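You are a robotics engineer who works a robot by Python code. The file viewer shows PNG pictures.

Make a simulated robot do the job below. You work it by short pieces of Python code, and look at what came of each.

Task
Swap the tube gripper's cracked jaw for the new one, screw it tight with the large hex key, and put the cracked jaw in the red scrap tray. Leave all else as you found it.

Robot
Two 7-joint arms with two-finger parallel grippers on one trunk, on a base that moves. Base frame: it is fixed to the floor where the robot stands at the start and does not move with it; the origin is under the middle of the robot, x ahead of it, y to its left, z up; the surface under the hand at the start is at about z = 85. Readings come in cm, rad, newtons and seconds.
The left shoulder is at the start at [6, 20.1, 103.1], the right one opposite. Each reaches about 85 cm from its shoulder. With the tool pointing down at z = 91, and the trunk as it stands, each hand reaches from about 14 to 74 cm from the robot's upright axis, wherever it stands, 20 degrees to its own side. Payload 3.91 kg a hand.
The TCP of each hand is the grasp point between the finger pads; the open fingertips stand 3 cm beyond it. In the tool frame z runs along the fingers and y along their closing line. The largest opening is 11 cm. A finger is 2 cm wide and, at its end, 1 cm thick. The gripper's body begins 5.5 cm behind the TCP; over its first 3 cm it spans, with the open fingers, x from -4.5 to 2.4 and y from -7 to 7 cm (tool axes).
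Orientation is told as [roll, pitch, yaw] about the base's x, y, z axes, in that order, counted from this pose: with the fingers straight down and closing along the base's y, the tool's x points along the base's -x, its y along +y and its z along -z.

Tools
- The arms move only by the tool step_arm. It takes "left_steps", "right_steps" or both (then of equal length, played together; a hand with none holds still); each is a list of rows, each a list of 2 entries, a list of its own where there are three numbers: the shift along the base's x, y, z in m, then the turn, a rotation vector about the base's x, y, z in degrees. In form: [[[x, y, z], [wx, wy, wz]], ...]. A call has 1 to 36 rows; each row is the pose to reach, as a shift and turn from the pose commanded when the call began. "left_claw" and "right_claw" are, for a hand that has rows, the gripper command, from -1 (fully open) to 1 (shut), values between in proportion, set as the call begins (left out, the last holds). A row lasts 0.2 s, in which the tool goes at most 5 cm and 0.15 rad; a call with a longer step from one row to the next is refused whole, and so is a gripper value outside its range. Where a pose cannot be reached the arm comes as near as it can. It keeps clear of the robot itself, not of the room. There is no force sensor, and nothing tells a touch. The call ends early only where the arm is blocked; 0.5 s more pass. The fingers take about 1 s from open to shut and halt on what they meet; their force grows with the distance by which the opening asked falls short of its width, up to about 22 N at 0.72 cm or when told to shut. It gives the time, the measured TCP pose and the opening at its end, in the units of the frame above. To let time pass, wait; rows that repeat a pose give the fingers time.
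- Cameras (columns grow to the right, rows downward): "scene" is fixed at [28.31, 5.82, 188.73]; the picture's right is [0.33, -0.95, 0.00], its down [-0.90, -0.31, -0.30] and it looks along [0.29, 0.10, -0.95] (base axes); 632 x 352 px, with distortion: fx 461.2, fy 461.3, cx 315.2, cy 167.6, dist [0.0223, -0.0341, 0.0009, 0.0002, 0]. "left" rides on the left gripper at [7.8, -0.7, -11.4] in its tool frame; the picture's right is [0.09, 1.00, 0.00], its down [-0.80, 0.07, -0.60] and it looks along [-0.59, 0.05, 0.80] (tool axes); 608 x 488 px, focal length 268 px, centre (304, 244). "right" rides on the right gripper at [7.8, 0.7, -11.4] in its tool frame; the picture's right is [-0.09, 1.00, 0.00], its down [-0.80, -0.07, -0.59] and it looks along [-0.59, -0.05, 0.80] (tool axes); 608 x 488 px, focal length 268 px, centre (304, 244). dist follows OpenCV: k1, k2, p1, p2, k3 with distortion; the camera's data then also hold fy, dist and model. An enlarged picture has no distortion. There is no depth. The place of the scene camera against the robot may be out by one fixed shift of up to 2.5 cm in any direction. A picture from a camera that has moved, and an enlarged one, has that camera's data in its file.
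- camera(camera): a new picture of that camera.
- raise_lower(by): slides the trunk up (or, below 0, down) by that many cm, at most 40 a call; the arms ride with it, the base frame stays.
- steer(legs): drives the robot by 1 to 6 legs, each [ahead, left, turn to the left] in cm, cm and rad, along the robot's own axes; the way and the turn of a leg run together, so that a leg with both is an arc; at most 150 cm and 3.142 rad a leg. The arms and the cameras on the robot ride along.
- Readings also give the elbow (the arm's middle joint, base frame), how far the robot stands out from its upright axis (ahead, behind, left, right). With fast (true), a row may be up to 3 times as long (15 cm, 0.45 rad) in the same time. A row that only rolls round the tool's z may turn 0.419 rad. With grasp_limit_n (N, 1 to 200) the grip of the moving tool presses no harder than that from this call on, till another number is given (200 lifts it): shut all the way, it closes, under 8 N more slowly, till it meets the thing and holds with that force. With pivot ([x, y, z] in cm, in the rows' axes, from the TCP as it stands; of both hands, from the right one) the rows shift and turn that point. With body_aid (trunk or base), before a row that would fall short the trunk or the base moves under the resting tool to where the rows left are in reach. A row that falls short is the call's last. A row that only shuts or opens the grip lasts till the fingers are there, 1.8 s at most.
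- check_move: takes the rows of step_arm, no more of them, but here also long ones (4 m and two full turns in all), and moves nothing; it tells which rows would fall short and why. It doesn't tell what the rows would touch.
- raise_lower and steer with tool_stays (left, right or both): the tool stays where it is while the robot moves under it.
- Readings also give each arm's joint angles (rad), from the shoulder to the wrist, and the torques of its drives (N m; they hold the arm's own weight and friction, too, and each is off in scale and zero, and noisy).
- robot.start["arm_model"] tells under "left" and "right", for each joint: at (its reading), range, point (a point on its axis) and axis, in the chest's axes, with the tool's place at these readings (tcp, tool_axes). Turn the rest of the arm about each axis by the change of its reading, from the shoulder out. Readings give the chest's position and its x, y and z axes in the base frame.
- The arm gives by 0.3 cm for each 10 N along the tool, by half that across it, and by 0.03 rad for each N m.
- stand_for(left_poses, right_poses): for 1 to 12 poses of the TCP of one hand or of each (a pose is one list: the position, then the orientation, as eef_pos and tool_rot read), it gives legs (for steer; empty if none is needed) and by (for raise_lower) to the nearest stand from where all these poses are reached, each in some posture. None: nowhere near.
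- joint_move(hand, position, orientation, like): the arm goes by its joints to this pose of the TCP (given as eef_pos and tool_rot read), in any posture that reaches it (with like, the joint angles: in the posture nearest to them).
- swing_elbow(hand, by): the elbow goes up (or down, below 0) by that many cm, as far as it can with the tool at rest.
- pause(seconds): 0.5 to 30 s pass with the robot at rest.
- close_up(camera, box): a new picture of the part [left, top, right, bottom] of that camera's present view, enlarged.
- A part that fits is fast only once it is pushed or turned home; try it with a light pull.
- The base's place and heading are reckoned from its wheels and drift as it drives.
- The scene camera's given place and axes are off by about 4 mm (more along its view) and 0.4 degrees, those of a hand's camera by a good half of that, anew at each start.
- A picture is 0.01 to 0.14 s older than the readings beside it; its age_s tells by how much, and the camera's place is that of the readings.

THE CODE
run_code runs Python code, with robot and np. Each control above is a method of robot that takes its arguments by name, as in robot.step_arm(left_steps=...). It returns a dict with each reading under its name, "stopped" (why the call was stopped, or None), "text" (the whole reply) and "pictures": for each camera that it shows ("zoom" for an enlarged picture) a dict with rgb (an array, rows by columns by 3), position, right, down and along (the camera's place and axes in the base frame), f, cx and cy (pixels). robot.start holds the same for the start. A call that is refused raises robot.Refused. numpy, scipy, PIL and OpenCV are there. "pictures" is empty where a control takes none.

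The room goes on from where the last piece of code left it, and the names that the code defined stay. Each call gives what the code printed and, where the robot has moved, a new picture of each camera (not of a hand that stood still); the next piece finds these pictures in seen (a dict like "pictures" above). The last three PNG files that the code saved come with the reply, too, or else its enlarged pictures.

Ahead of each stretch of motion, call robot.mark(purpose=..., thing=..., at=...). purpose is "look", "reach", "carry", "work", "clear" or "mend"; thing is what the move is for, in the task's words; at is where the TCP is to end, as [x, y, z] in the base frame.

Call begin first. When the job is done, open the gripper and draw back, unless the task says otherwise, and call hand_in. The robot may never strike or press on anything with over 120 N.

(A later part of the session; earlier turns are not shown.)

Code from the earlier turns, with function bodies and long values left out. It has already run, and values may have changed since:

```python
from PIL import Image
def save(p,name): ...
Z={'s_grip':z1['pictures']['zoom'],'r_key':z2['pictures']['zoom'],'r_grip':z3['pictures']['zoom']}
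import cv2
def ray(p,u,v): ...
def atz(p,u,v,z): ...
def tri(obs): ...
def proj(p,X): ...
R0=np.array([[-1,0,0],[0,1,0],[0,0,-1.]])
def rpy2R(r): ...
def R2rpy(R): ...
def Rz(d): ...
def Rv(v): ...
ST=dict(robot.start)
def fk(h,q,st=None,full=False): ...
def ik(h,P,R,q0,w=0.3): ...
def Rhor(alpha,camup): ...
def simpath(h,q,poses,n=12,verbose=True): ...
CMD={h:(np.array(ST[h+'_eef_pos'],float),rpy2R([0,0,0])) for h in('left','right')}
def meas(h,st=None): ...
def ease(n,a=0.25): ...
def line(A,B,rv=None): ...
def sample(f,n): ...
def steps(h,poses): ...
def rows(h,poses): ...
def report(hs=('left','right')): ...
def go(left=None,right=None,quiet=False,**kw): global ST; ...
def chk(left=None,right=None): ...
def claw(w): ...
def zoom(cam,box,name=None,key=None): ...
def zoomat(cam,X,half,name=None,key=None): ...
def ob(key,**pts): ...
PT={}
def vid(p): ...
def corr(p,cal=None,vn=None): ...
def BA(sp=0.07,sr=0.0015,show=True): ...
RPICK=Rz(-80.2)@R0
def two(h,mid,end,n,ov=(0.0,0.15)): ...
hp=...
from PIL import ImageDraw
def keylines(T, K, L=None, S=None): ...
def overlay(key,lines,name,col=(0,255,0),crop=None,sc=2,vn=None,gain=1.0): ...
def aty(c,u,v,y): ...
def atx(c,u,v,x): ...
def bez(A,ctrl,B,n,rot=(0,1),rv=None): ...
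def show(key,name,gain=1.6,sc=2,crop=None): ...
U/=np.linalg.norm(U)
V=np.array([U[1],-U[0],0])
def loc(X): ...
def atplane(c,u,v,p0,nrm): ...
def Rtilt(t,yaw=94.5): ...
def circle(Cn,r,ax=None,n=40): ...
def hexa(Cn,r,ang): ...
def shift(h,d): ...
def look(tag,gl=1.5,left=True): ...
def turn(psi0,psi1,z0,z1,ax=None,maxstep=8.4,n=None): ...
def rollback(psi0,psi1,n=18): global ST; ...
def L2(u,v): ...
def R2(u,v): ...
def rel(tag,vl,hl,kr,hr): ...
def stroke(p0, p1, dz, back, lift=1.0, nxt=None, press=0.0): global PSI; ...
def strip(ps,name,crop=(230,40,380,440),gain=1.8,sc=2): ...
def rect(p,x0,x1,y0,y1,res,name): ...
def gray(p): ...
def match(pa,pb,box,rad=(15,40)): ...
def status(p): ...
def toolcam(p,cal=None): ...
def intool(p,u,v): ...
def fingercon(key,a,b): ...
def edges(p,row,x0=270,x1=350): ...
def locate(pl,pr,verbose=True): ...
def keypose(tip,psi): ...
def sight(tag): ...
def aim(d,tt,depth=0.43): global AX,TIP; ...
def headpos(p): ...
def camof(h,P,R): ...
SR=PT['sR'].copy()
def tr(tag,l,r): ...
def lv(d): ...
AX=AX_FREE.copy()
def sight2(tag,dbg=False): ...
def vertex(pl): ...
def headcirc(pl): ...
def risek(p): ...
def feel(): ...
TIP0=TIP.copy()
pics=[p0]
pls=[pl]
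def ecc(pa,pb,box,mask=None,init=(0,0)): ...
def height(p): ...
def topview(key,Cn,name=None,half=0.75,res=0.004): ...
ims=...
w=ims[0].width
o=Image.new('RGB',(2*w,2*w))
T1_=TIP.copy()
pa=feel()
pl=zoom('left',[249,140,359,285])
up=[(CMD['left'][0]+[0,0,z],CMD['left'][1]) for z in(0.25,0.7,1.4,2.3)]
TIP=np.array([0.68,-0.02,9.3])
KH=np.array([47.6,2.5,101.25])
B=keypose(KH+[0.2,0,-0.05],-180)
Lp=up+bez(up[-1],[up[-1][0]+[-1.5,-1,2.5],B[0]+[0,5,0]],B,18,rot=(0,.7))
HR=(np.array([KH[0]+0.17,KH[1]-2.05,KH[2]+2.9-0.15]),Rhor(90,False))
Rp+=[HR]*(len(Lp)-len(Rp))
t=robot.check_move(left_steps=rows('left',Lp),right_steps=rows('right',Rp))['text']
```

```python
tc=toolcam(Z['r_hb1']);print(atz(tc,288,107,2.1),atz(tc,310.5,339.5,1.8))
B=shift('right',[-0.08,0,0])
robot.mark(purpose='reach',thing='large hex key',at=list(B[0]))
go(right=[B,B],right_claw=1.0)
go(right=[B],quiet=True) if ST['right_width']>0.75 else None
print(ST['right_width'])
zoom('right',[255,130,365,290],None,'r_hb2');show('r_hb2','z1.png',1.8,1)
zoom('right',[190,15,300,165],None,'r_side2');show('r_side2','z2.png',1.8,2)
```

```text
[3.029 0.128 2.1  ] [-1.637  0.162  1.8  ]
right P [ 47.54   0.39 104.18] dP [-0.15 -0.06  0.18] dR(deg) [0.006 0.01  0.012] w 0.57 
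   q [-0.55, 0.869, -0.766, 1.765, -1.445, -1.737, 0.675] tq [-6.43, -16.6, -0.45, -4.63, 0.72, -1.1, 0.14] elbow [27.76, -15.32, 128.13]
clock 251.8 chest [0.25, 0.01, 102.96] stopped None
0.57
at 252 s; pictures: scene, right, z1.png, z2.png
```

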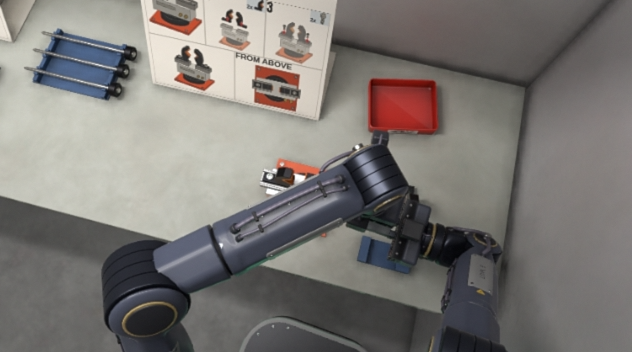

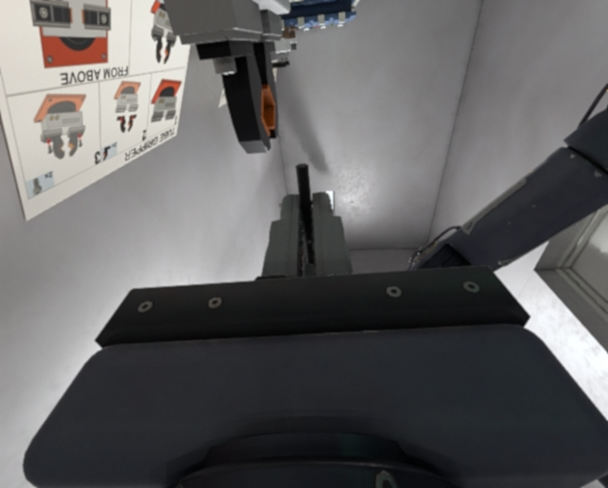

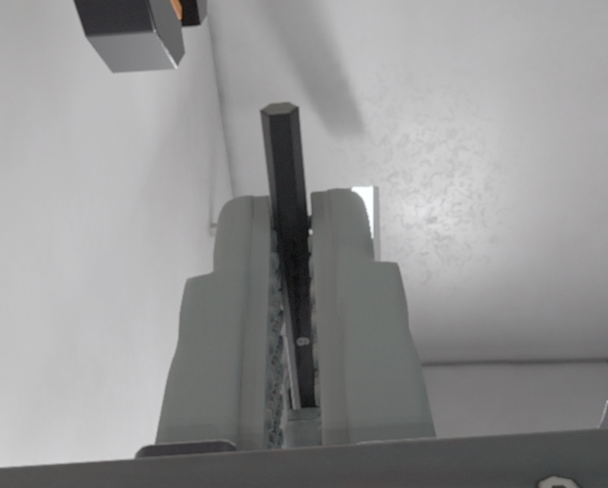

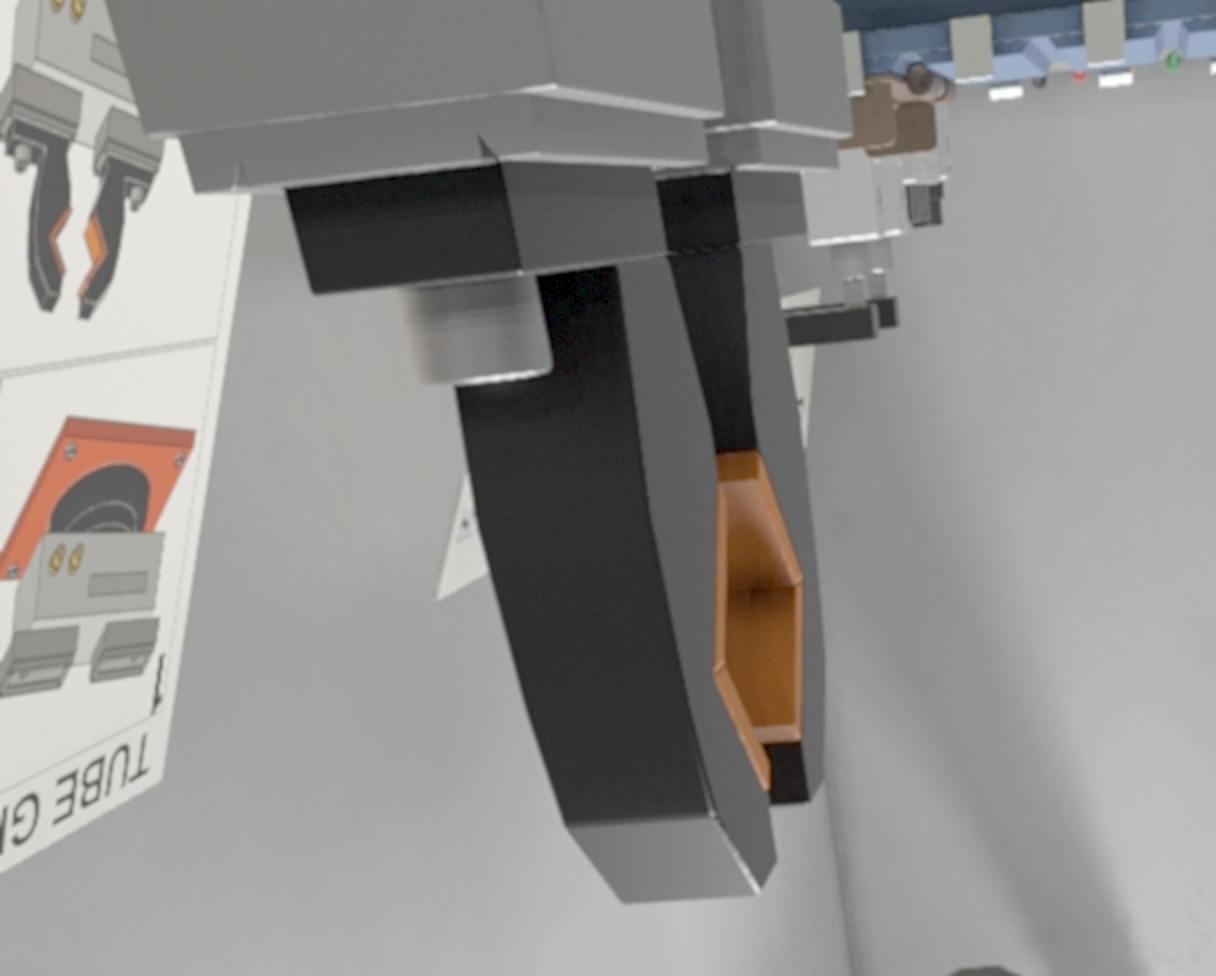

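```python
A=CMD['left'];LH=(np.array([43,27,116.]),A[1])
Lp=bez(A,[A[0]+[0,0,8],[45,10,118]],LH,14)
DOWN=(np.array([43.92,-4.45,89.3]),RPICK)
A=CMD['right'];Rp=[A]*5+bez(A,[[44,-4,106],[43.92,-4.45,103]],(DOWN[0]+[0,0,1.2],RPICK),29,rot=(0,.86))+[(DOWN[0]+[0,0,.6],RPICK),(DOWN[0]+[0,0,.35],RPICK)]
Lp+=[LH]*(len(Rp)-len(Lp))
W=np.array([P+hp@R.T for P,R in Rp]);print('min z',W[:,:,2].min(0));print('max y',W[:,:,1].max(0));print('max x',W[:,:,0].max(0));print('min y',W[:,:,1].min(0))
t=robot.check_move(left_steps=rows('left',Lp),right_steps=rows('right',Rp))['text'];print(len(Rp),steps('left',Lp),steps('right',Rp),t)
q=np.array(ST['right_joint angles']);mx=0
for P,R in Rp:
    q2,e=ik('right',P,R,q);mx=max(mx,abs(q2-q).max());q=q2
print(q,mx,fk('right',q,full=True)[2][3])
```

```text
min z [ 96.2   93.7   95.15  95.15  95.15  95.15  87.65  87.65  87.65 104.  ]
max y [ 3.383  5.721  1.051 -3.258 -2.876 -5.05   2.45   2.45   2.45  -4.423]
max x [46.99  47.69  50.416 54.69  51.59  54.69  47.69  50.934 50.481 47.69 ]
min y [-11.569 -11.719  -5.05  -10.765  -7.693 -13.487  -1.494  -9.818 -10.362 -20.634]
36 (np.float64(3.55), 0) (np.float64(1.2), 0.148) every row is in reach
[-0.642  0.729 -0.292  1.756 -0.174  0.828  1.935] 0.28811669171287313 [ 24.158 -16.183 131.266]
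at 252 s; pictures: scene
```

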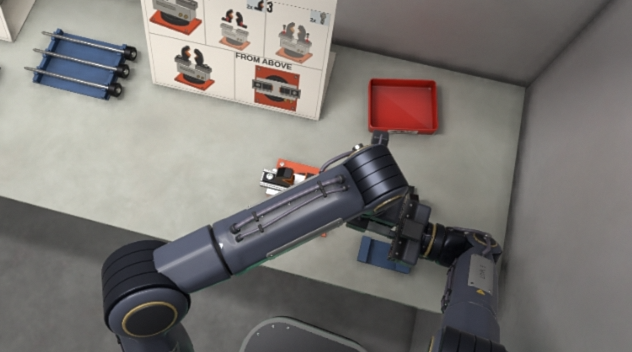

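```python
robot.mark(purpose='clear',thing='large hex key',at=list(LH[0]))
go(left=[CMD['left']],left_claw=claw(3.5),quiet=True)
robot.mark(purpose='carry',thing='large hex key',at=list(DOWN[0]))
go(Lp,Rp,left_claw=claw(3.5))
zoom('right',[250,125,370,285],None,'r_dn1');show('r_dn1','z1.png',1.8,2)
zoomat('left',[44.3,-6,87.6],50,None,'l_dn1');show('l_dn1','z2.png',2.0,2)
```

```text
left P [ 42.96  27.01 116.05] dP [-0.04  0.01  0.05] dR(deg) [ 0.057 -0.014  0.023] w 3.47 
   q [0.175, 0.188, 0.386, 1.375, -0.415, 1.663, -2.957] tq [-3.87, -8.61, 2.86, -4.96, 0.06, 0.0, -0.05] elbow [12.22, 32.89, 134.1]
right P [43.75 -4.49 89.8 ] dP [-0.17 -0.04  0.15] dR(deg) [-0.113 -0.02   0.043] w 0.57 
   q [-0.517, 0.705, -0.12, 1.765, -0.323, 0.848, 2.054] tq [-5.72, -15.26, 0.96, -4.86, -0.03, -0.13, 0.04] elbow [25.06, -18.84, 130.65]
clock 260.6 chest [0.15, 0.0, 103.16] stopped None
at 261 s; pictures: scene, right, left, z1.png, z2.png
```

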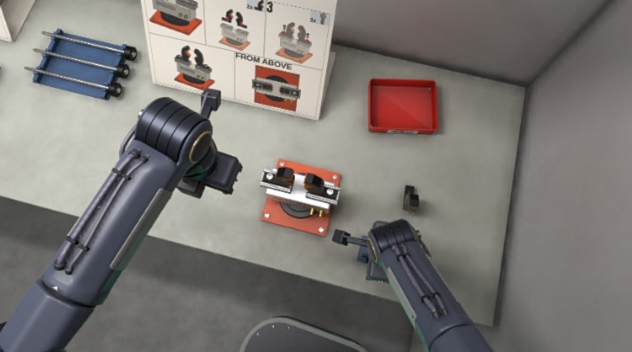

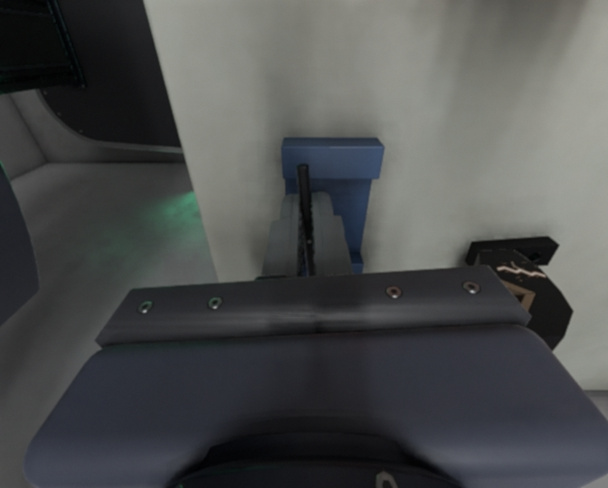

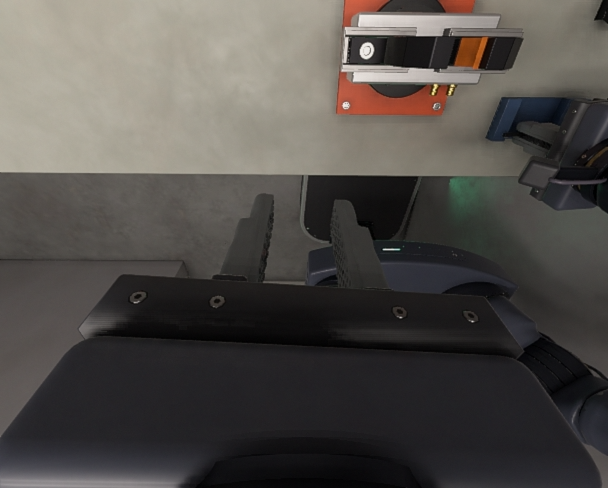

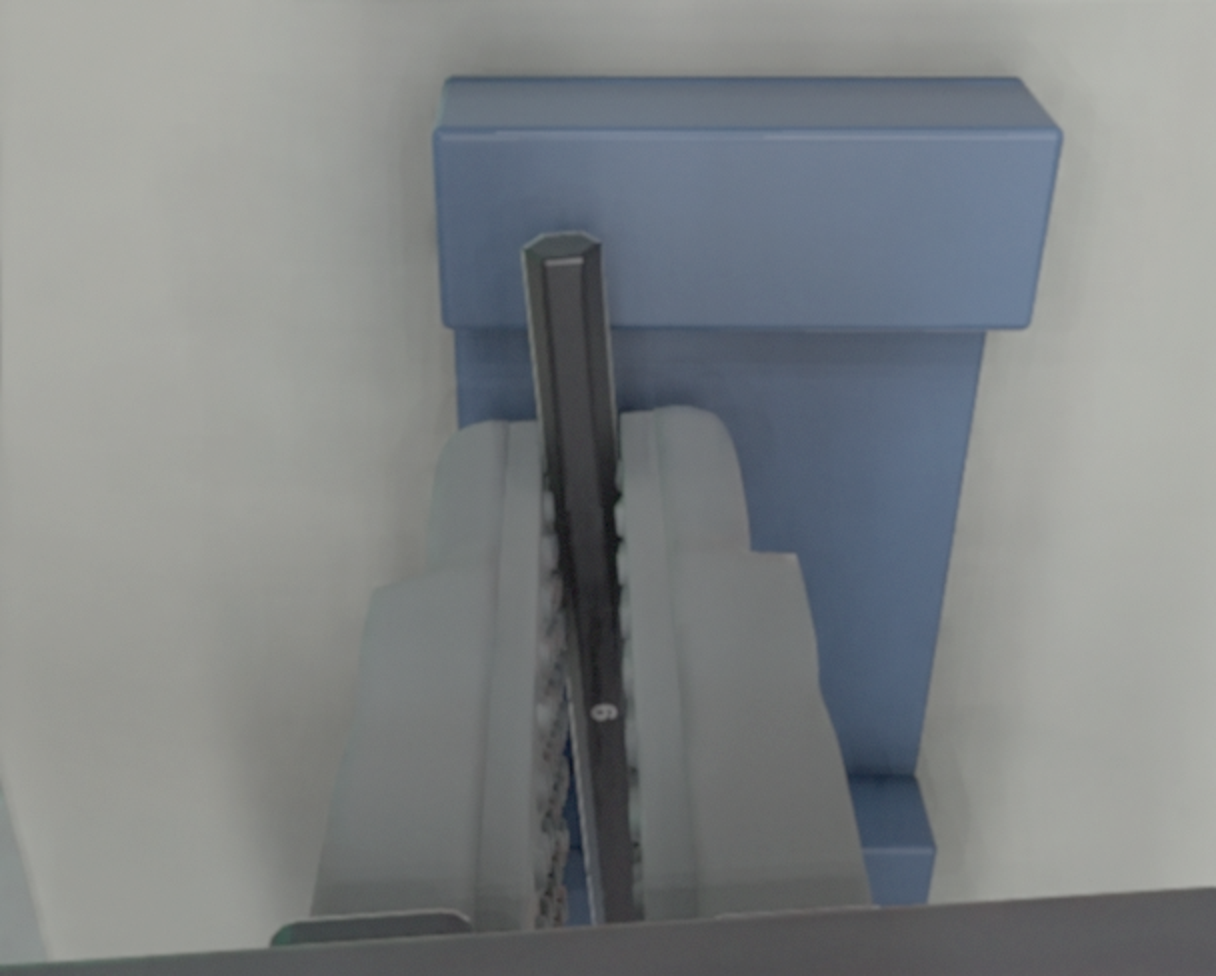

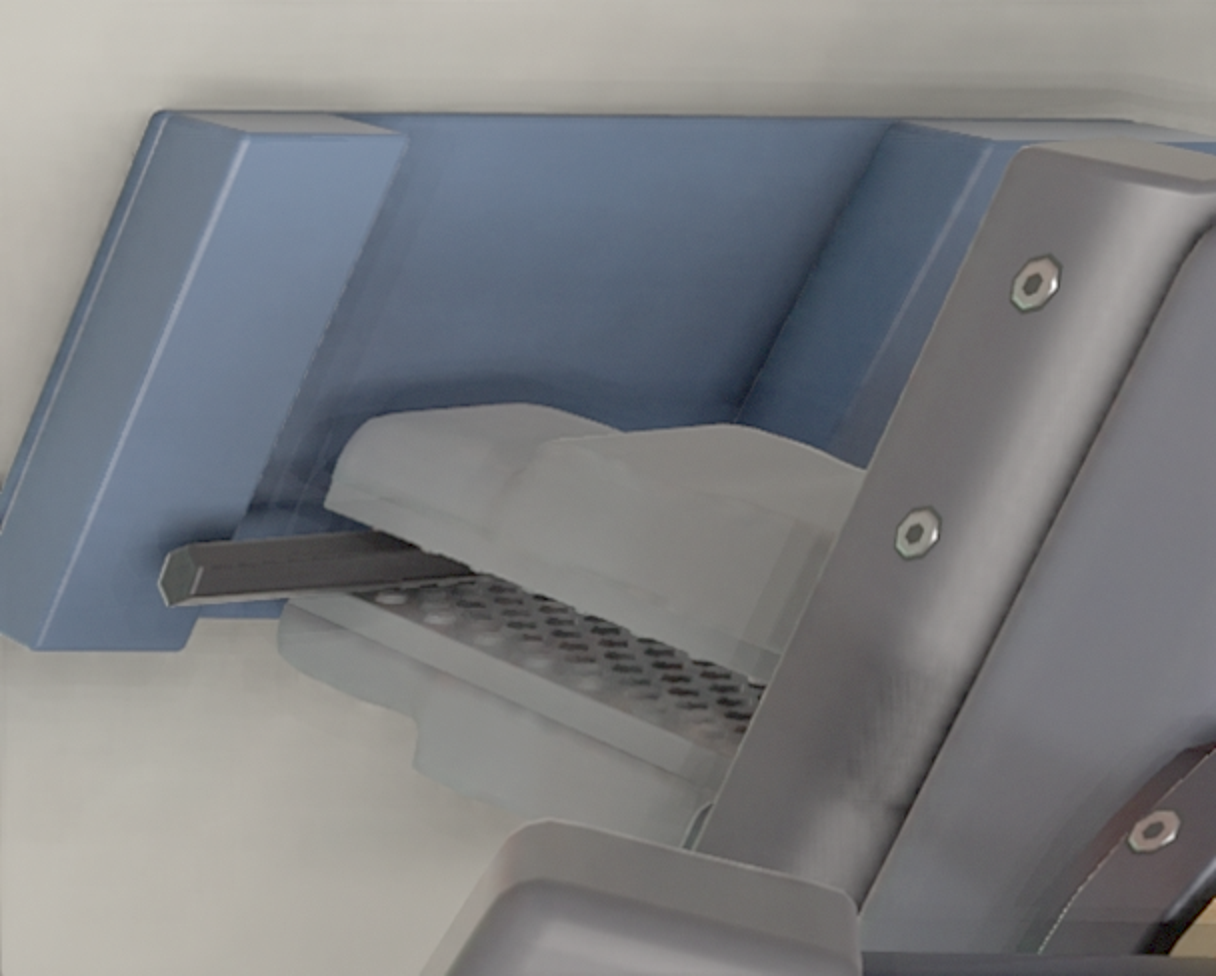

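```python
go(right=[(np.array([43.95,-4.45,z]),RPICK) for z in(89.45,89.28,89.22)])
robot.mark(purpose='clear',thing='large hex key',at=[43.95,-4.45,94])
go(right=[CMD['right']],right_claw=claw(2.6))
zoom('right',[250,125,370,285],None,'r_dn2');show('r_dn2','z1.png',1.8,1)
zoomat('scene',[59,-8,88],30,None,'s_pk2');show('s_pk2','z2.png',1.5,1)
zoom('scene',[355,70,450,142],None,'s_tray');show('s_tray','z3.png',1.2,2)
zoom('right',[455,225,585,345],None,'r_pk4')
```

```text
right P [43.77 -4.41 89.31] dP [-0.18  0.04  0.09] dR(deg) [-0.132  0.093  0.043] w 0.57 
   q [-0.517, 0.716, -0.122, 1.766, -0.325, 0.836, 2.058] tq [-5.81, -15.15, 1.05, -4.81, 0.02, -0.12, 0.0] elbow [25.25, -18.75, 130.81]
clock 261.6 chest [0.15, 0.0, 103.16] stopped None
right P [43.77 -4.38 89.34] dP [-0.18  0.07  0.12] dR(deg) [-0.132  0.093  0.043] w 2.59 
   q [-0.517, 0.716, -0.122, 1.765, -0.325, 0.838, 2.058] tq [-5.77, -15.42, 1.04, -5.02, 0.03, -0.01, -0.01] elbow [25.25, -18.75, 130.81]
clock 262.4 chest [0.14, 0.0, 103.16] stopped None
at 262 s; pictures: scene, right, z1.png, z2.png, z3.png
```

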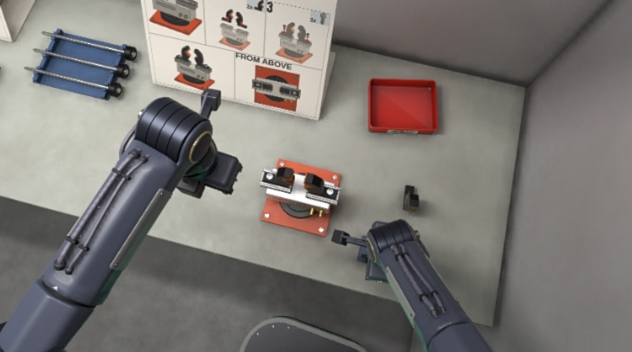

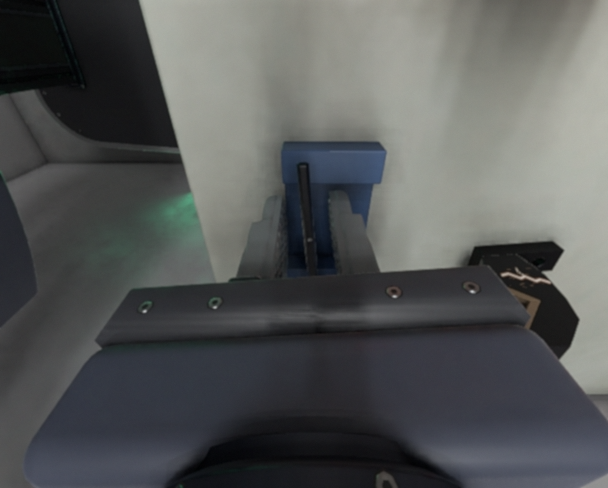

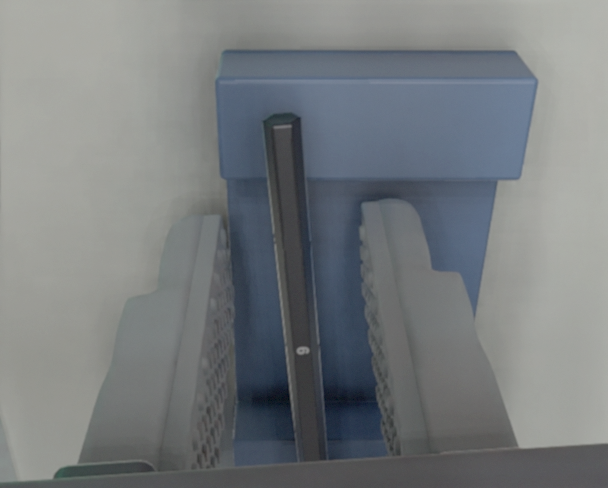

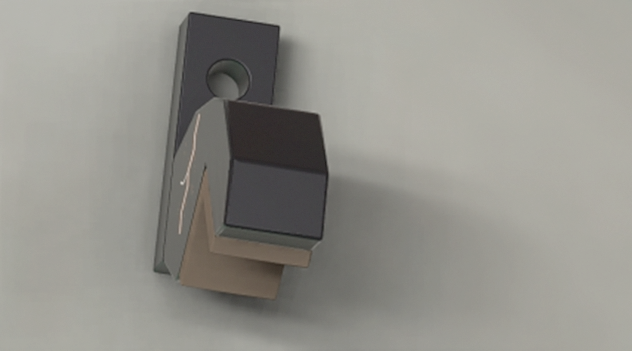

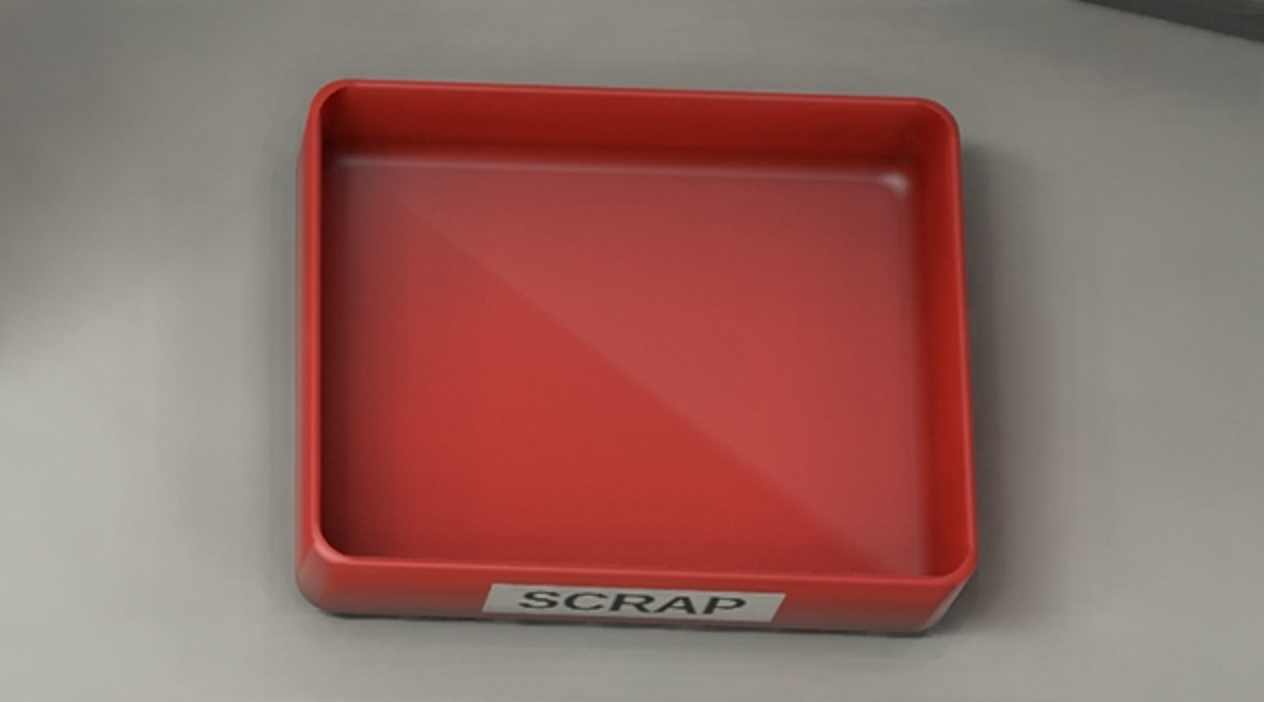

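```python
c=corr(Z['s_tray']);b0_,b1_=atz(c,165,306,85.0),atz(c,465,316.5,85.0);e_=(b1_-b0_)/np.linalg.norm(b1_-b0_);n_=np.array([-e_[1],e_[0],0]);print(b0_,b1_,n_)
rim=atplane(c,320,287,b0_,n_);print('rim',rim)
cs=[atz(c,u/2,v/2,rim[2]) for u,v in[(315,80),(955,98),(975,582),(312,558)]];print(cs,np.mean(cs,0))
c=corr(Z['s_pk2']);hP=atz(c,227.5,78.5,86.1);fa,fb=atz(c,190,13,86.1),atz(c,280,26,86.1);tp_=atz(c,277,200,93.2);print('hole',hP,fa,fb,'top',tp_,'dir',np.degrees(np.arctan2(*(hP-tp_)[[1,0]])),np.degrees(np.arctan2(*(fa-fb)[[1,0]]))-90)
yawC=10.0;dC=np.array([np.cos(np.radians(yawC)),np.sin(np.radians(yawC)),0])
RC=Rz(yawC)@Rv([0,-40,0])@R0;print(RC)
hC=np.array([60.78,-7.58,86.1])
GC=(hC-3.5*dC+[0.12,0.05,5.3],RC)
PRE=(GC[0]-5*RC[:,2],RC)
A=CMD['right'];up=[(A[0]+[0,0,z],A[1]) for z in(0.5,1.6,3.2)]
Rp=up+bez(up[-1],[[44,-4.5,100],GC[0]-11*RC[:,2],GC[0]-5*RC[:,2]],GC,22,rot=(0.02,.72))
hp2=np.array([[10.3,0,-11.4],[2.4,5.5,-5.5],[2.4,-5.5,-5.5],[-4.5,0,-5.5],[0,2.1,3],[0,-2.1,3]])
W=np.array([P+hp2@R.T for P,R in Rp]);print('min z',W[:,:,2].min(0),'max y',W[:,:,1].max(0));print(np.c_[W[:,4],W[:,5]][-10:])
TR=(np.array([77.0,-2.0,GC[0][2]+0.2]),RC)
more=[(GC[0]+[2,0,6],RC),(TR[0]+[0,0,6],RC),TR,(TR[0]-7*RC[:,2],RC)]
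print(steps('right',Rp),robot.check_move(right_steps=rows('right',Rp+more))['text'])
q=np.array(ST['right_joint angles'])
for P,R in Rp: q,e=ik('right',P,R,q)
print(q);simpath('right',q,more)
```

```text
[72.162  4.876 85.   ] [76.459 -9.203 85.   ] [0.956 0.292 0.   ]
rim [74.219 -1.862 88.13 ]
[array([84.26 ,  9.358, 88.13 ]), array([88.971, -5.749, 88.13 ]), array([76.643, -9.48 , 88.13 ]), array([72.043,  5.669, 88.13 ])] [80.479 -0.051 88.13 ]
hole [60.852 -7.541 86.1  ] [61.999 -6.376 86.1  ] [62.357 -8.299 86.1  ] top [56.561 -8.338 93.2  ] dir 10.522340467881024 10.552033453118085
[[-0.754 -0.174  0.633]
 [-0.133  0.985  0.112]
 [-0.643  0.    -0.766]]
min z [93.512 94.071 94.071 95.22  86.72  86.72 ] max y [ 5.703  0.077 -3.021 -8.153 -4.093 -4.807]
[[ 53.567  -5.979  94.571  53.3   -10.159  94.259]
 [ 54.332  -6.021  93.98   54.575 -10.211  93.815]
 [ 55.059  -6.017  93.286  55.788 -10.153  93.286]
 [ 55.913  -6.055  92.52   56.642 -10.191  92.52 ]
 [ 56.73   -6.034  91.701  57.46  -10.17   91.701]
 [ 57.487  -5.967  90.875  58.216 -10.103  90.875]
 [ 58.076  -5.888  90.194  58.806 -10.024  90.194]
 [ 58.516  -5.817  89.67   59.246  -9.953  89.67 ]
 [ 58.818  -5.765  89.307  59.547  -9.901  89.307]
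 [ 58.988  -5.735  89.102  59.717  -9.871  89.102]]
(np.float64(1.6), 0.134) every row is in reach
[-0.502  0.726 -0.312  1.822 -1.557  0.157  1.537]
  q [-0.293  0.623  0.012  1.706 -1.124  0.391  0.976] elbow [ 24.898 -24.254 130.908] err 0.01
  q [-0.213  1.178  0.286  0.705 -0.873  0.776  0.431] elbow [ 36.526 -18.407 117.581] err 0.01
  q [-0.19   1.239  0.238  0.766 -0.911  0.655  0.503] elbow [ 37.39  -18.291 115.567] err 0.01
  q [-0.217  1.018  0.207  1.036 -0.929  0.642  0.611] elbow [ 34.095 -20.465 121.97 ] err 0.01
at 262 s; pictures: scene
```

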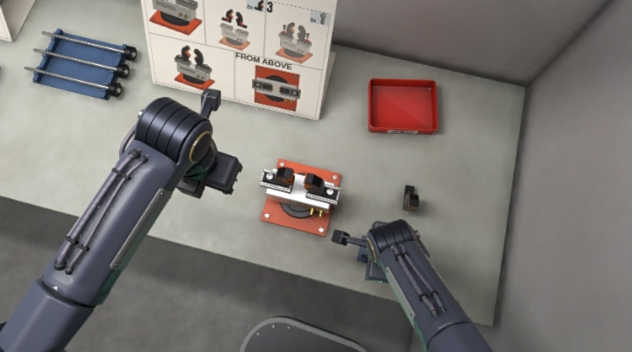

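```python
robot.mark(purpose='reach',thing='cracked jaw',at=list(GC[0]))
go(right=Rp,right_claw=claw(4.2))
zoom('right',[220,130,400,290],None,'r_gc1');show('r_gc1','z1.png',2.0,2)
```

```text
right P [57.41 -8.2  91.53] dP [-0.043 -0.062  0.13 ] dR(deg) [-0.058 -0.177  0.068] w 4.19 
   q [-0.49, 0.709, -0.293, 1.836, -1.581, 0.171, 1.552] tq [-6.7, -15.98, 0.63, -5.04, -0.14, -0.16, 0.04] elbow [25.71, -19.24, 130.63]
clock 267.8 chest [0.16, -0.01, 103.12] stopped None
at 268 s; pictures: scene, right, z1.png
```

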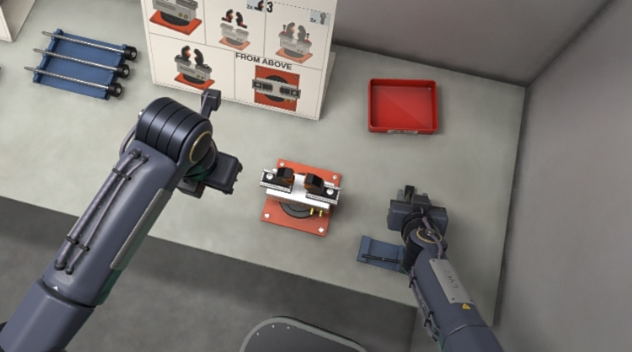

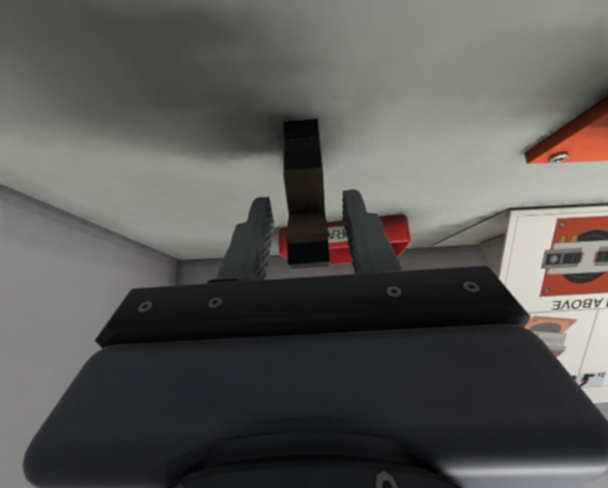

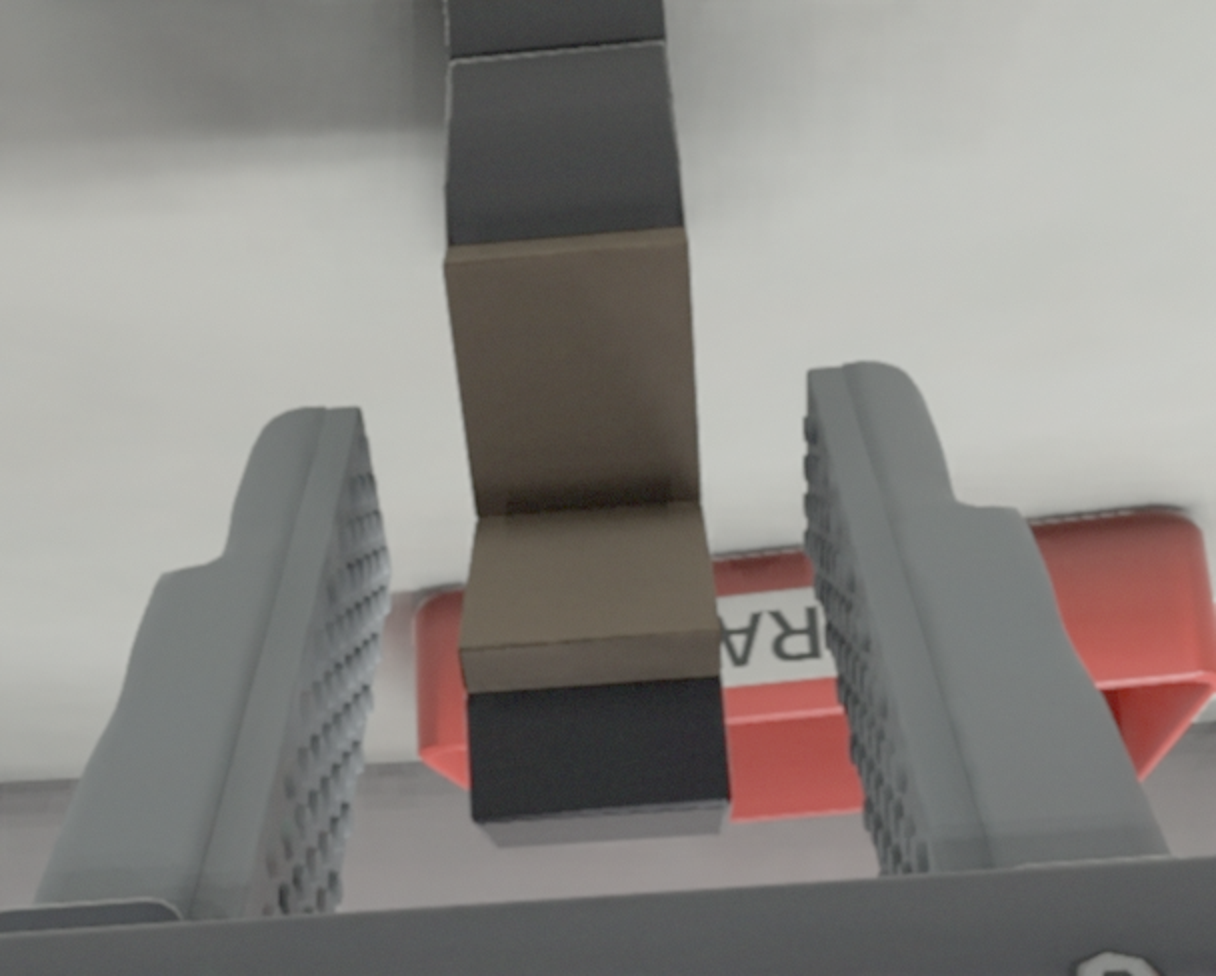

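```python
go(right=[CMD['right']],right_claw=1.0)
TR=(np.array([77.8,-1.8,GC[0][2]+0.2]),RC)
A=CMD['right']
Rp=bez(A,[A[0]+[0,0,8],[70,-4,99],[77.8,-1.8,101]],(TR[0]+[0,0,0.9],RC),16)+[(TR[0]+[0,0,z],RC) for z in(0.5,0.2,0)]
W=np.array([np.r_[P[0]+4.9,P[0]-1.8,P[2]-6.4] for P,R in Rp]);print(W)
t=robot.check_move(right_steps=rows('right',Rp))['text'];print(steps('right',Rp),t)
okc=all(z>88.9 or a<73.3 or b>75.2 for a,b,z in W);print(okc)
if 'every row' in t and okc and 1.8<ST['right_width']<2.2:
    robot.mark(purpose='carry',thing='cracked jaw',at=list(TR[0]))
    go(right=Rp)
    zoom('right',[220,90,400,290],None,'r_tr1');show('r_tr1','z1.png',2.0,1);zoom('scene',[355,70,450,142],None,'s_tray2');show('s_tray2','z2.png',1.2,1)
```

```text
right P [57.4  -8.16 91.54] dP [-0.053 -0.022  0.14 ] dR(deg) [ 0.009 -0.049  0.141] w 1.99 
   q [-0.489, 0.709, -0.29, 1.834, -1.562, 0.173, 1.532] tq [-6.1, -16.03, 0.68, -5.86, -0.13, -0.1, -0.01] elbow [25.71, -19.24, 130.63]
clock 268.8 chest [0.14, -0.01, 103.12] stopped None
[[62.385 55.685 85.648]
 [62.616 55.916 86.77 ]
 [63.317 56.617 88.179]
 [64.741 58.041 89.623]
 [66.605 59.905 90.713]
 [68.761 62.061 91.505]
 [71.073 64.373 92.034]
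 [73.417 66.717 92.319]
 [75.679 68.979 92.357]
 [77.758 71.058 92.129]
 [79.564 72.864 91.594]
 [81.018 74.318 90.695]
 [82.053 75.353 89.352]
 [82.53  75.83  87.947]
 [82.68  75.98  86.784]
 [82.7   76.    86.1  ]
 [82.7   76.    85.7  ]
 [82.7   76.    85.4  ]
 [82.7   76.    85.2  ]]
(np.float64(2.48), 0.0) every row is in reach
True
right P [77.65 -1.84 91.97] dP [-0.15 -0.04  0.37] dR(deg) [-0.078 -0.064  0.068] w 1.99 
   q [-0.206, 1.248, 0.211, 0.724, -0.855, 0.667, 0.463] tq [-9.69, -24.17, 1.46, -6.28, -0.18, -1.26, 0.01] elbow [37.55, -17.75, 115.13]
clock 272.8 chest [0.2, 0.0, 103.13] stopped None
at 273 s; pictures: scene, right, z1.png, z2.png
```

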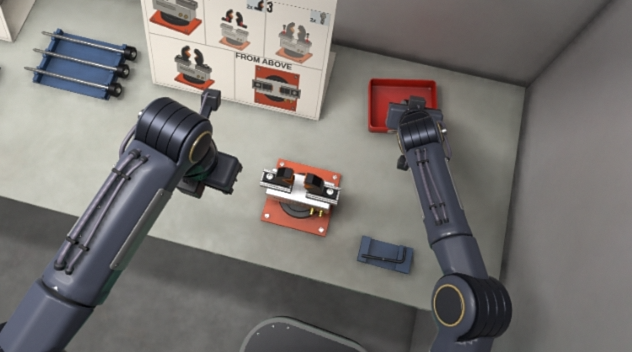

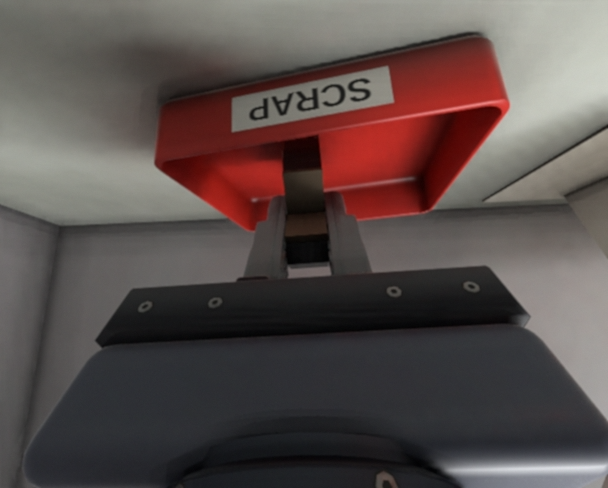

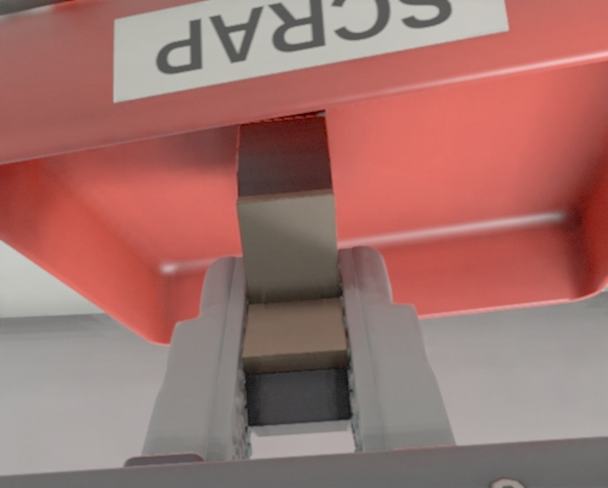

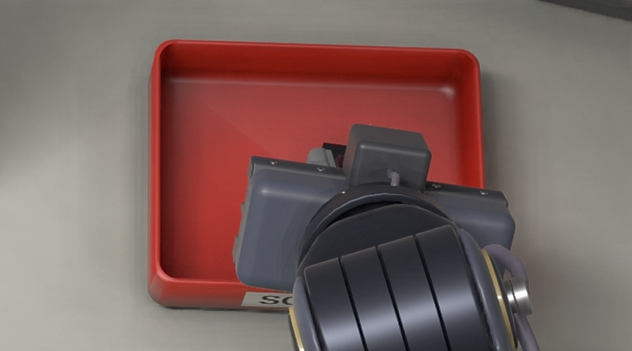

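```python
END=(np.array([60,-9,108.]),RC)
robot.mark(purpose='clear',thing='cracked jaw',at=list(END[0]))
A=(TR[0]+[0,0,0.15],RC)
Rp=bez(A,[A[0]-9*RC[:,2],A[0]-14*RC[:,2]],END,12);print(np.array([P for P,R in Rp])[:6])
t=robot.check_move(right_steps=rows('right',Rp))['text'];print(steps('right',Rp),t)
go(right=[A],right_claw=claw(5.5),quiet=True)
if 'every row' in t: go(right=Rp)
zoom('scene',[355,60,450,142],None,'s_tray3');show('s_tray3','z1.png',1.2,1)
zoom('scene',[250,150,430,280],None,'s_fin');show('s_fin','z2.png',1.2,2)
zoomat('scene',SR,14,None,'s_fin2');show('s_fin2','z3.png',1.0,1)
```

```text
[[ 77.261  -1.895  92.402]
 [ 76.196  -2.087  93.686]
 [ 74.665  -2.384  95.504]
 [ 73.162  -2.725  97.223]
 [ 71.662  -3.14   98.841]
 [ 70.115  -3.663 100.388]]
(np.float64(2.97), 0) every row is in reach
right P [ 59.9   -9.02 108.13] dP [-0.1  -0.02  0.13] dR(deg) [-0.068 -0.121  0.01 ] w 5.49 
   q [-0.206, 0.482, 0.218, 1.55, -0.845, 0.672, 0.628] tq [-5.4, -14.78, 2.18, -7.19, -0.12, -0.69, -0.04] elbow [21.18, -27.57, 132.26]
clock 276.5 chest [0.25, 0.08, 103.21] stopped None
at 276 s; pictures: scene, right, z1.png, z2.png, z3.png
```

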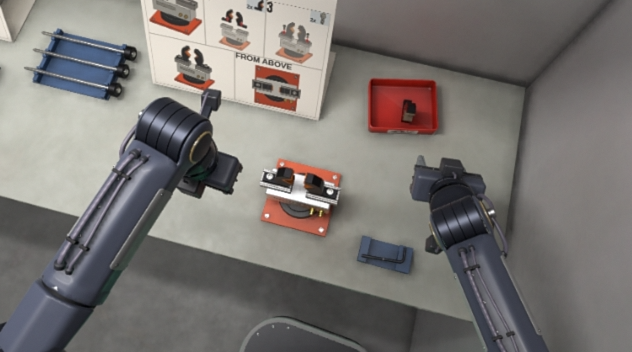

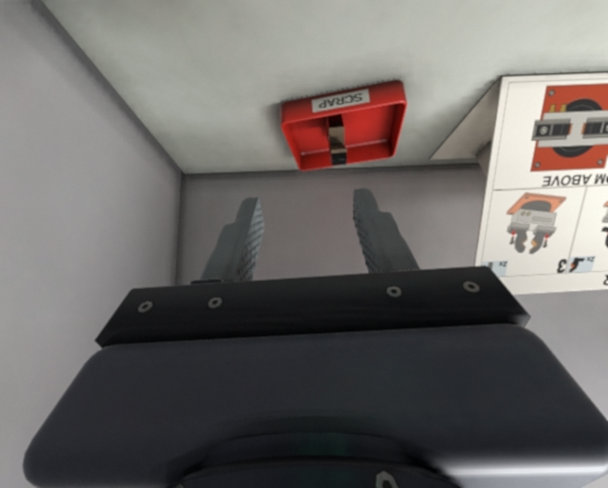

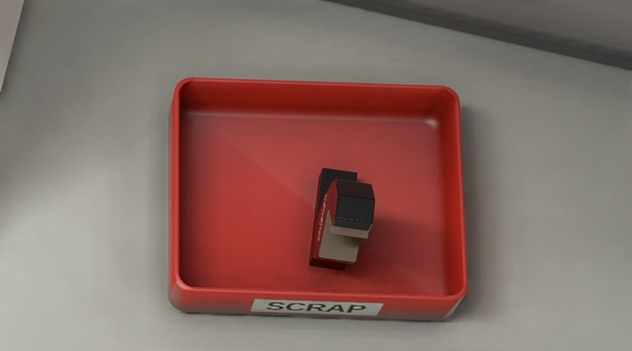

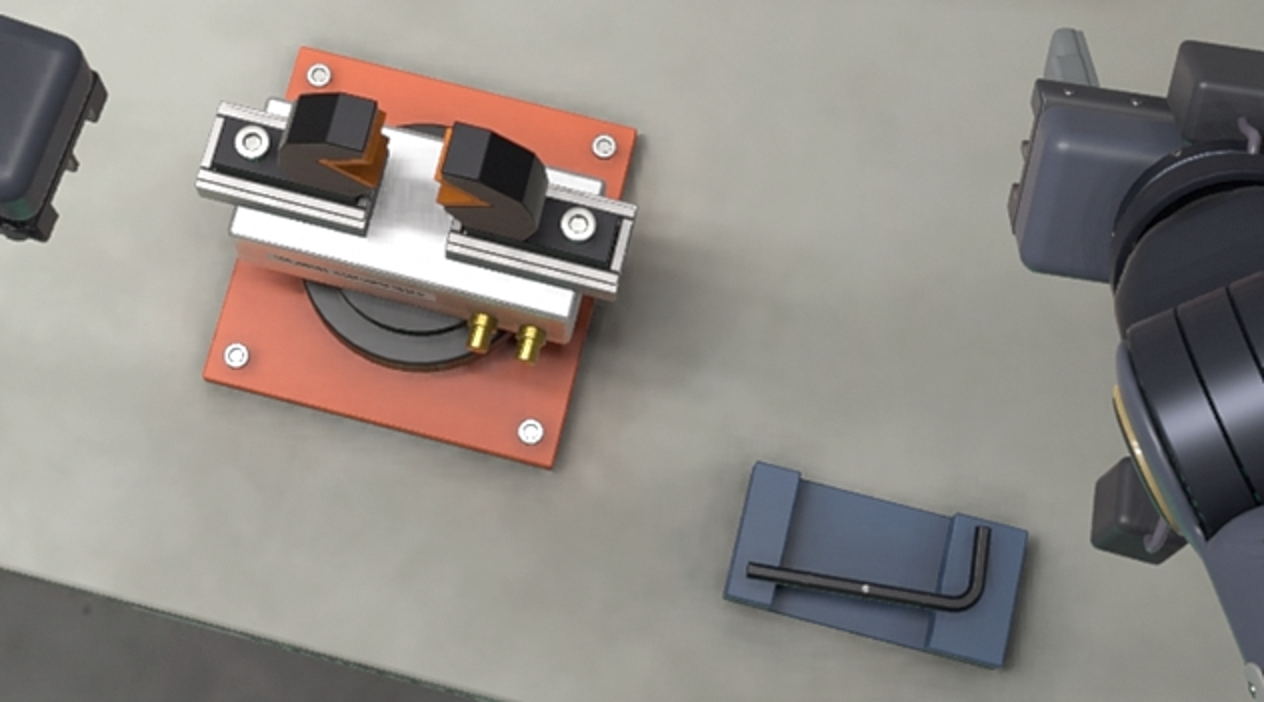

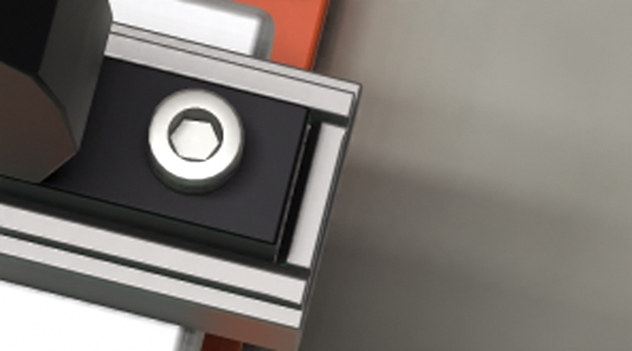

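```python
ims=[topview('l_done1',PT['sR']-[0,0,.44],half=.9,res=.0045),topview('s_fin2',PT['sR']-[0,0,.44],half=.9,res=.0045)]
w=ims[0].width;o=Image.new('RGB',(2*w,w));[o.paste(im,(i*w,0)) for i,im in enumerate(ims)];o.resize((1200,600),Image.BICUBIC).save('z1.png')
c=corr(Z['s_fin']);print('key six now',atz(c,865/2,589/2,PT['six'][2]),'was',PT['six'])
report()
```

```text
key six now [44.057 -6.069 87.485] was [44.055 -6.151 87.485]
left P [ 42.94  26.98 116.07] dP [-0.06 -0.02  0.07] dR(deg) [ 0.057 -0.014  0.034] w 3.47 
   q [0.176, 0.188, 0.386, 1.379, -0.415, 1.66, -2.957] tq [-4.04, -8.21, 3.2, -5.13, -0.02, -0.06, -0.06] elbow [12.14, 32.7, 133.86]
right P [ 59.9   -9.02 108.13] dP [-0.1  -0.02  0.13] dR(deg) [-0.068 -0.121  0.01 ] w 5.49 
   q [-0.206, 0.482, 0.218, 1.55, -0.845, 0.672, 0.628] tq [-5.4, -14.78, 2.18, -7.19, -0.12, -0.69, -0.04] elbow [21.18, -27.57, 132.26]
clock 276.5 chest [0.25, 0.08, 103.21] stopped None
at 276 s; pictures: z1.png
```

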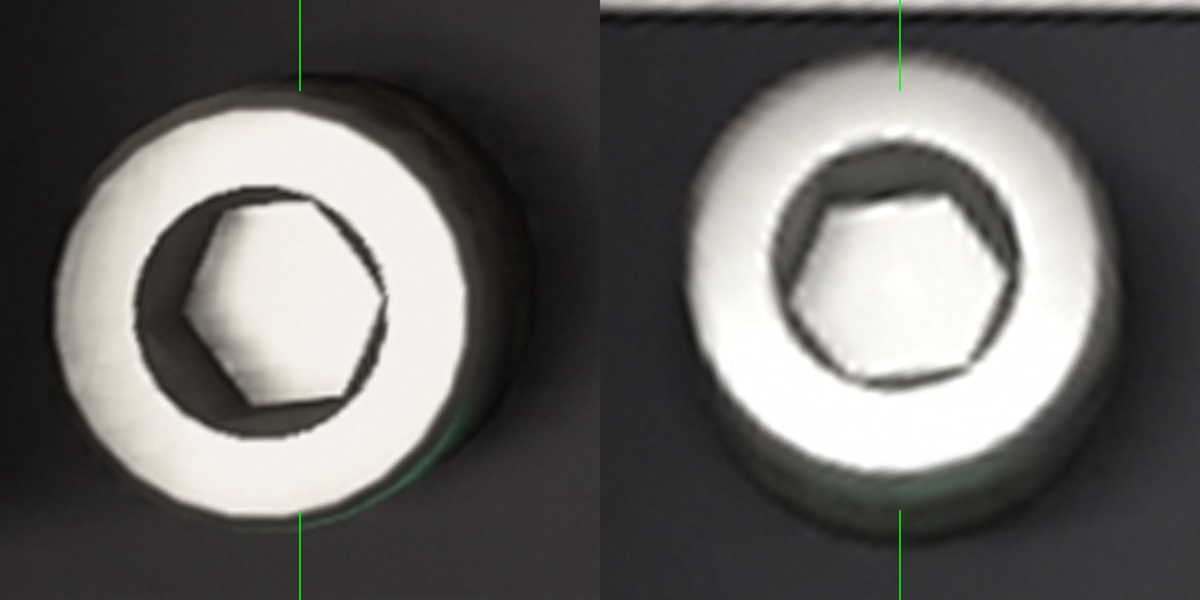

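Request:
hand_in()

```text
Handed in.
```

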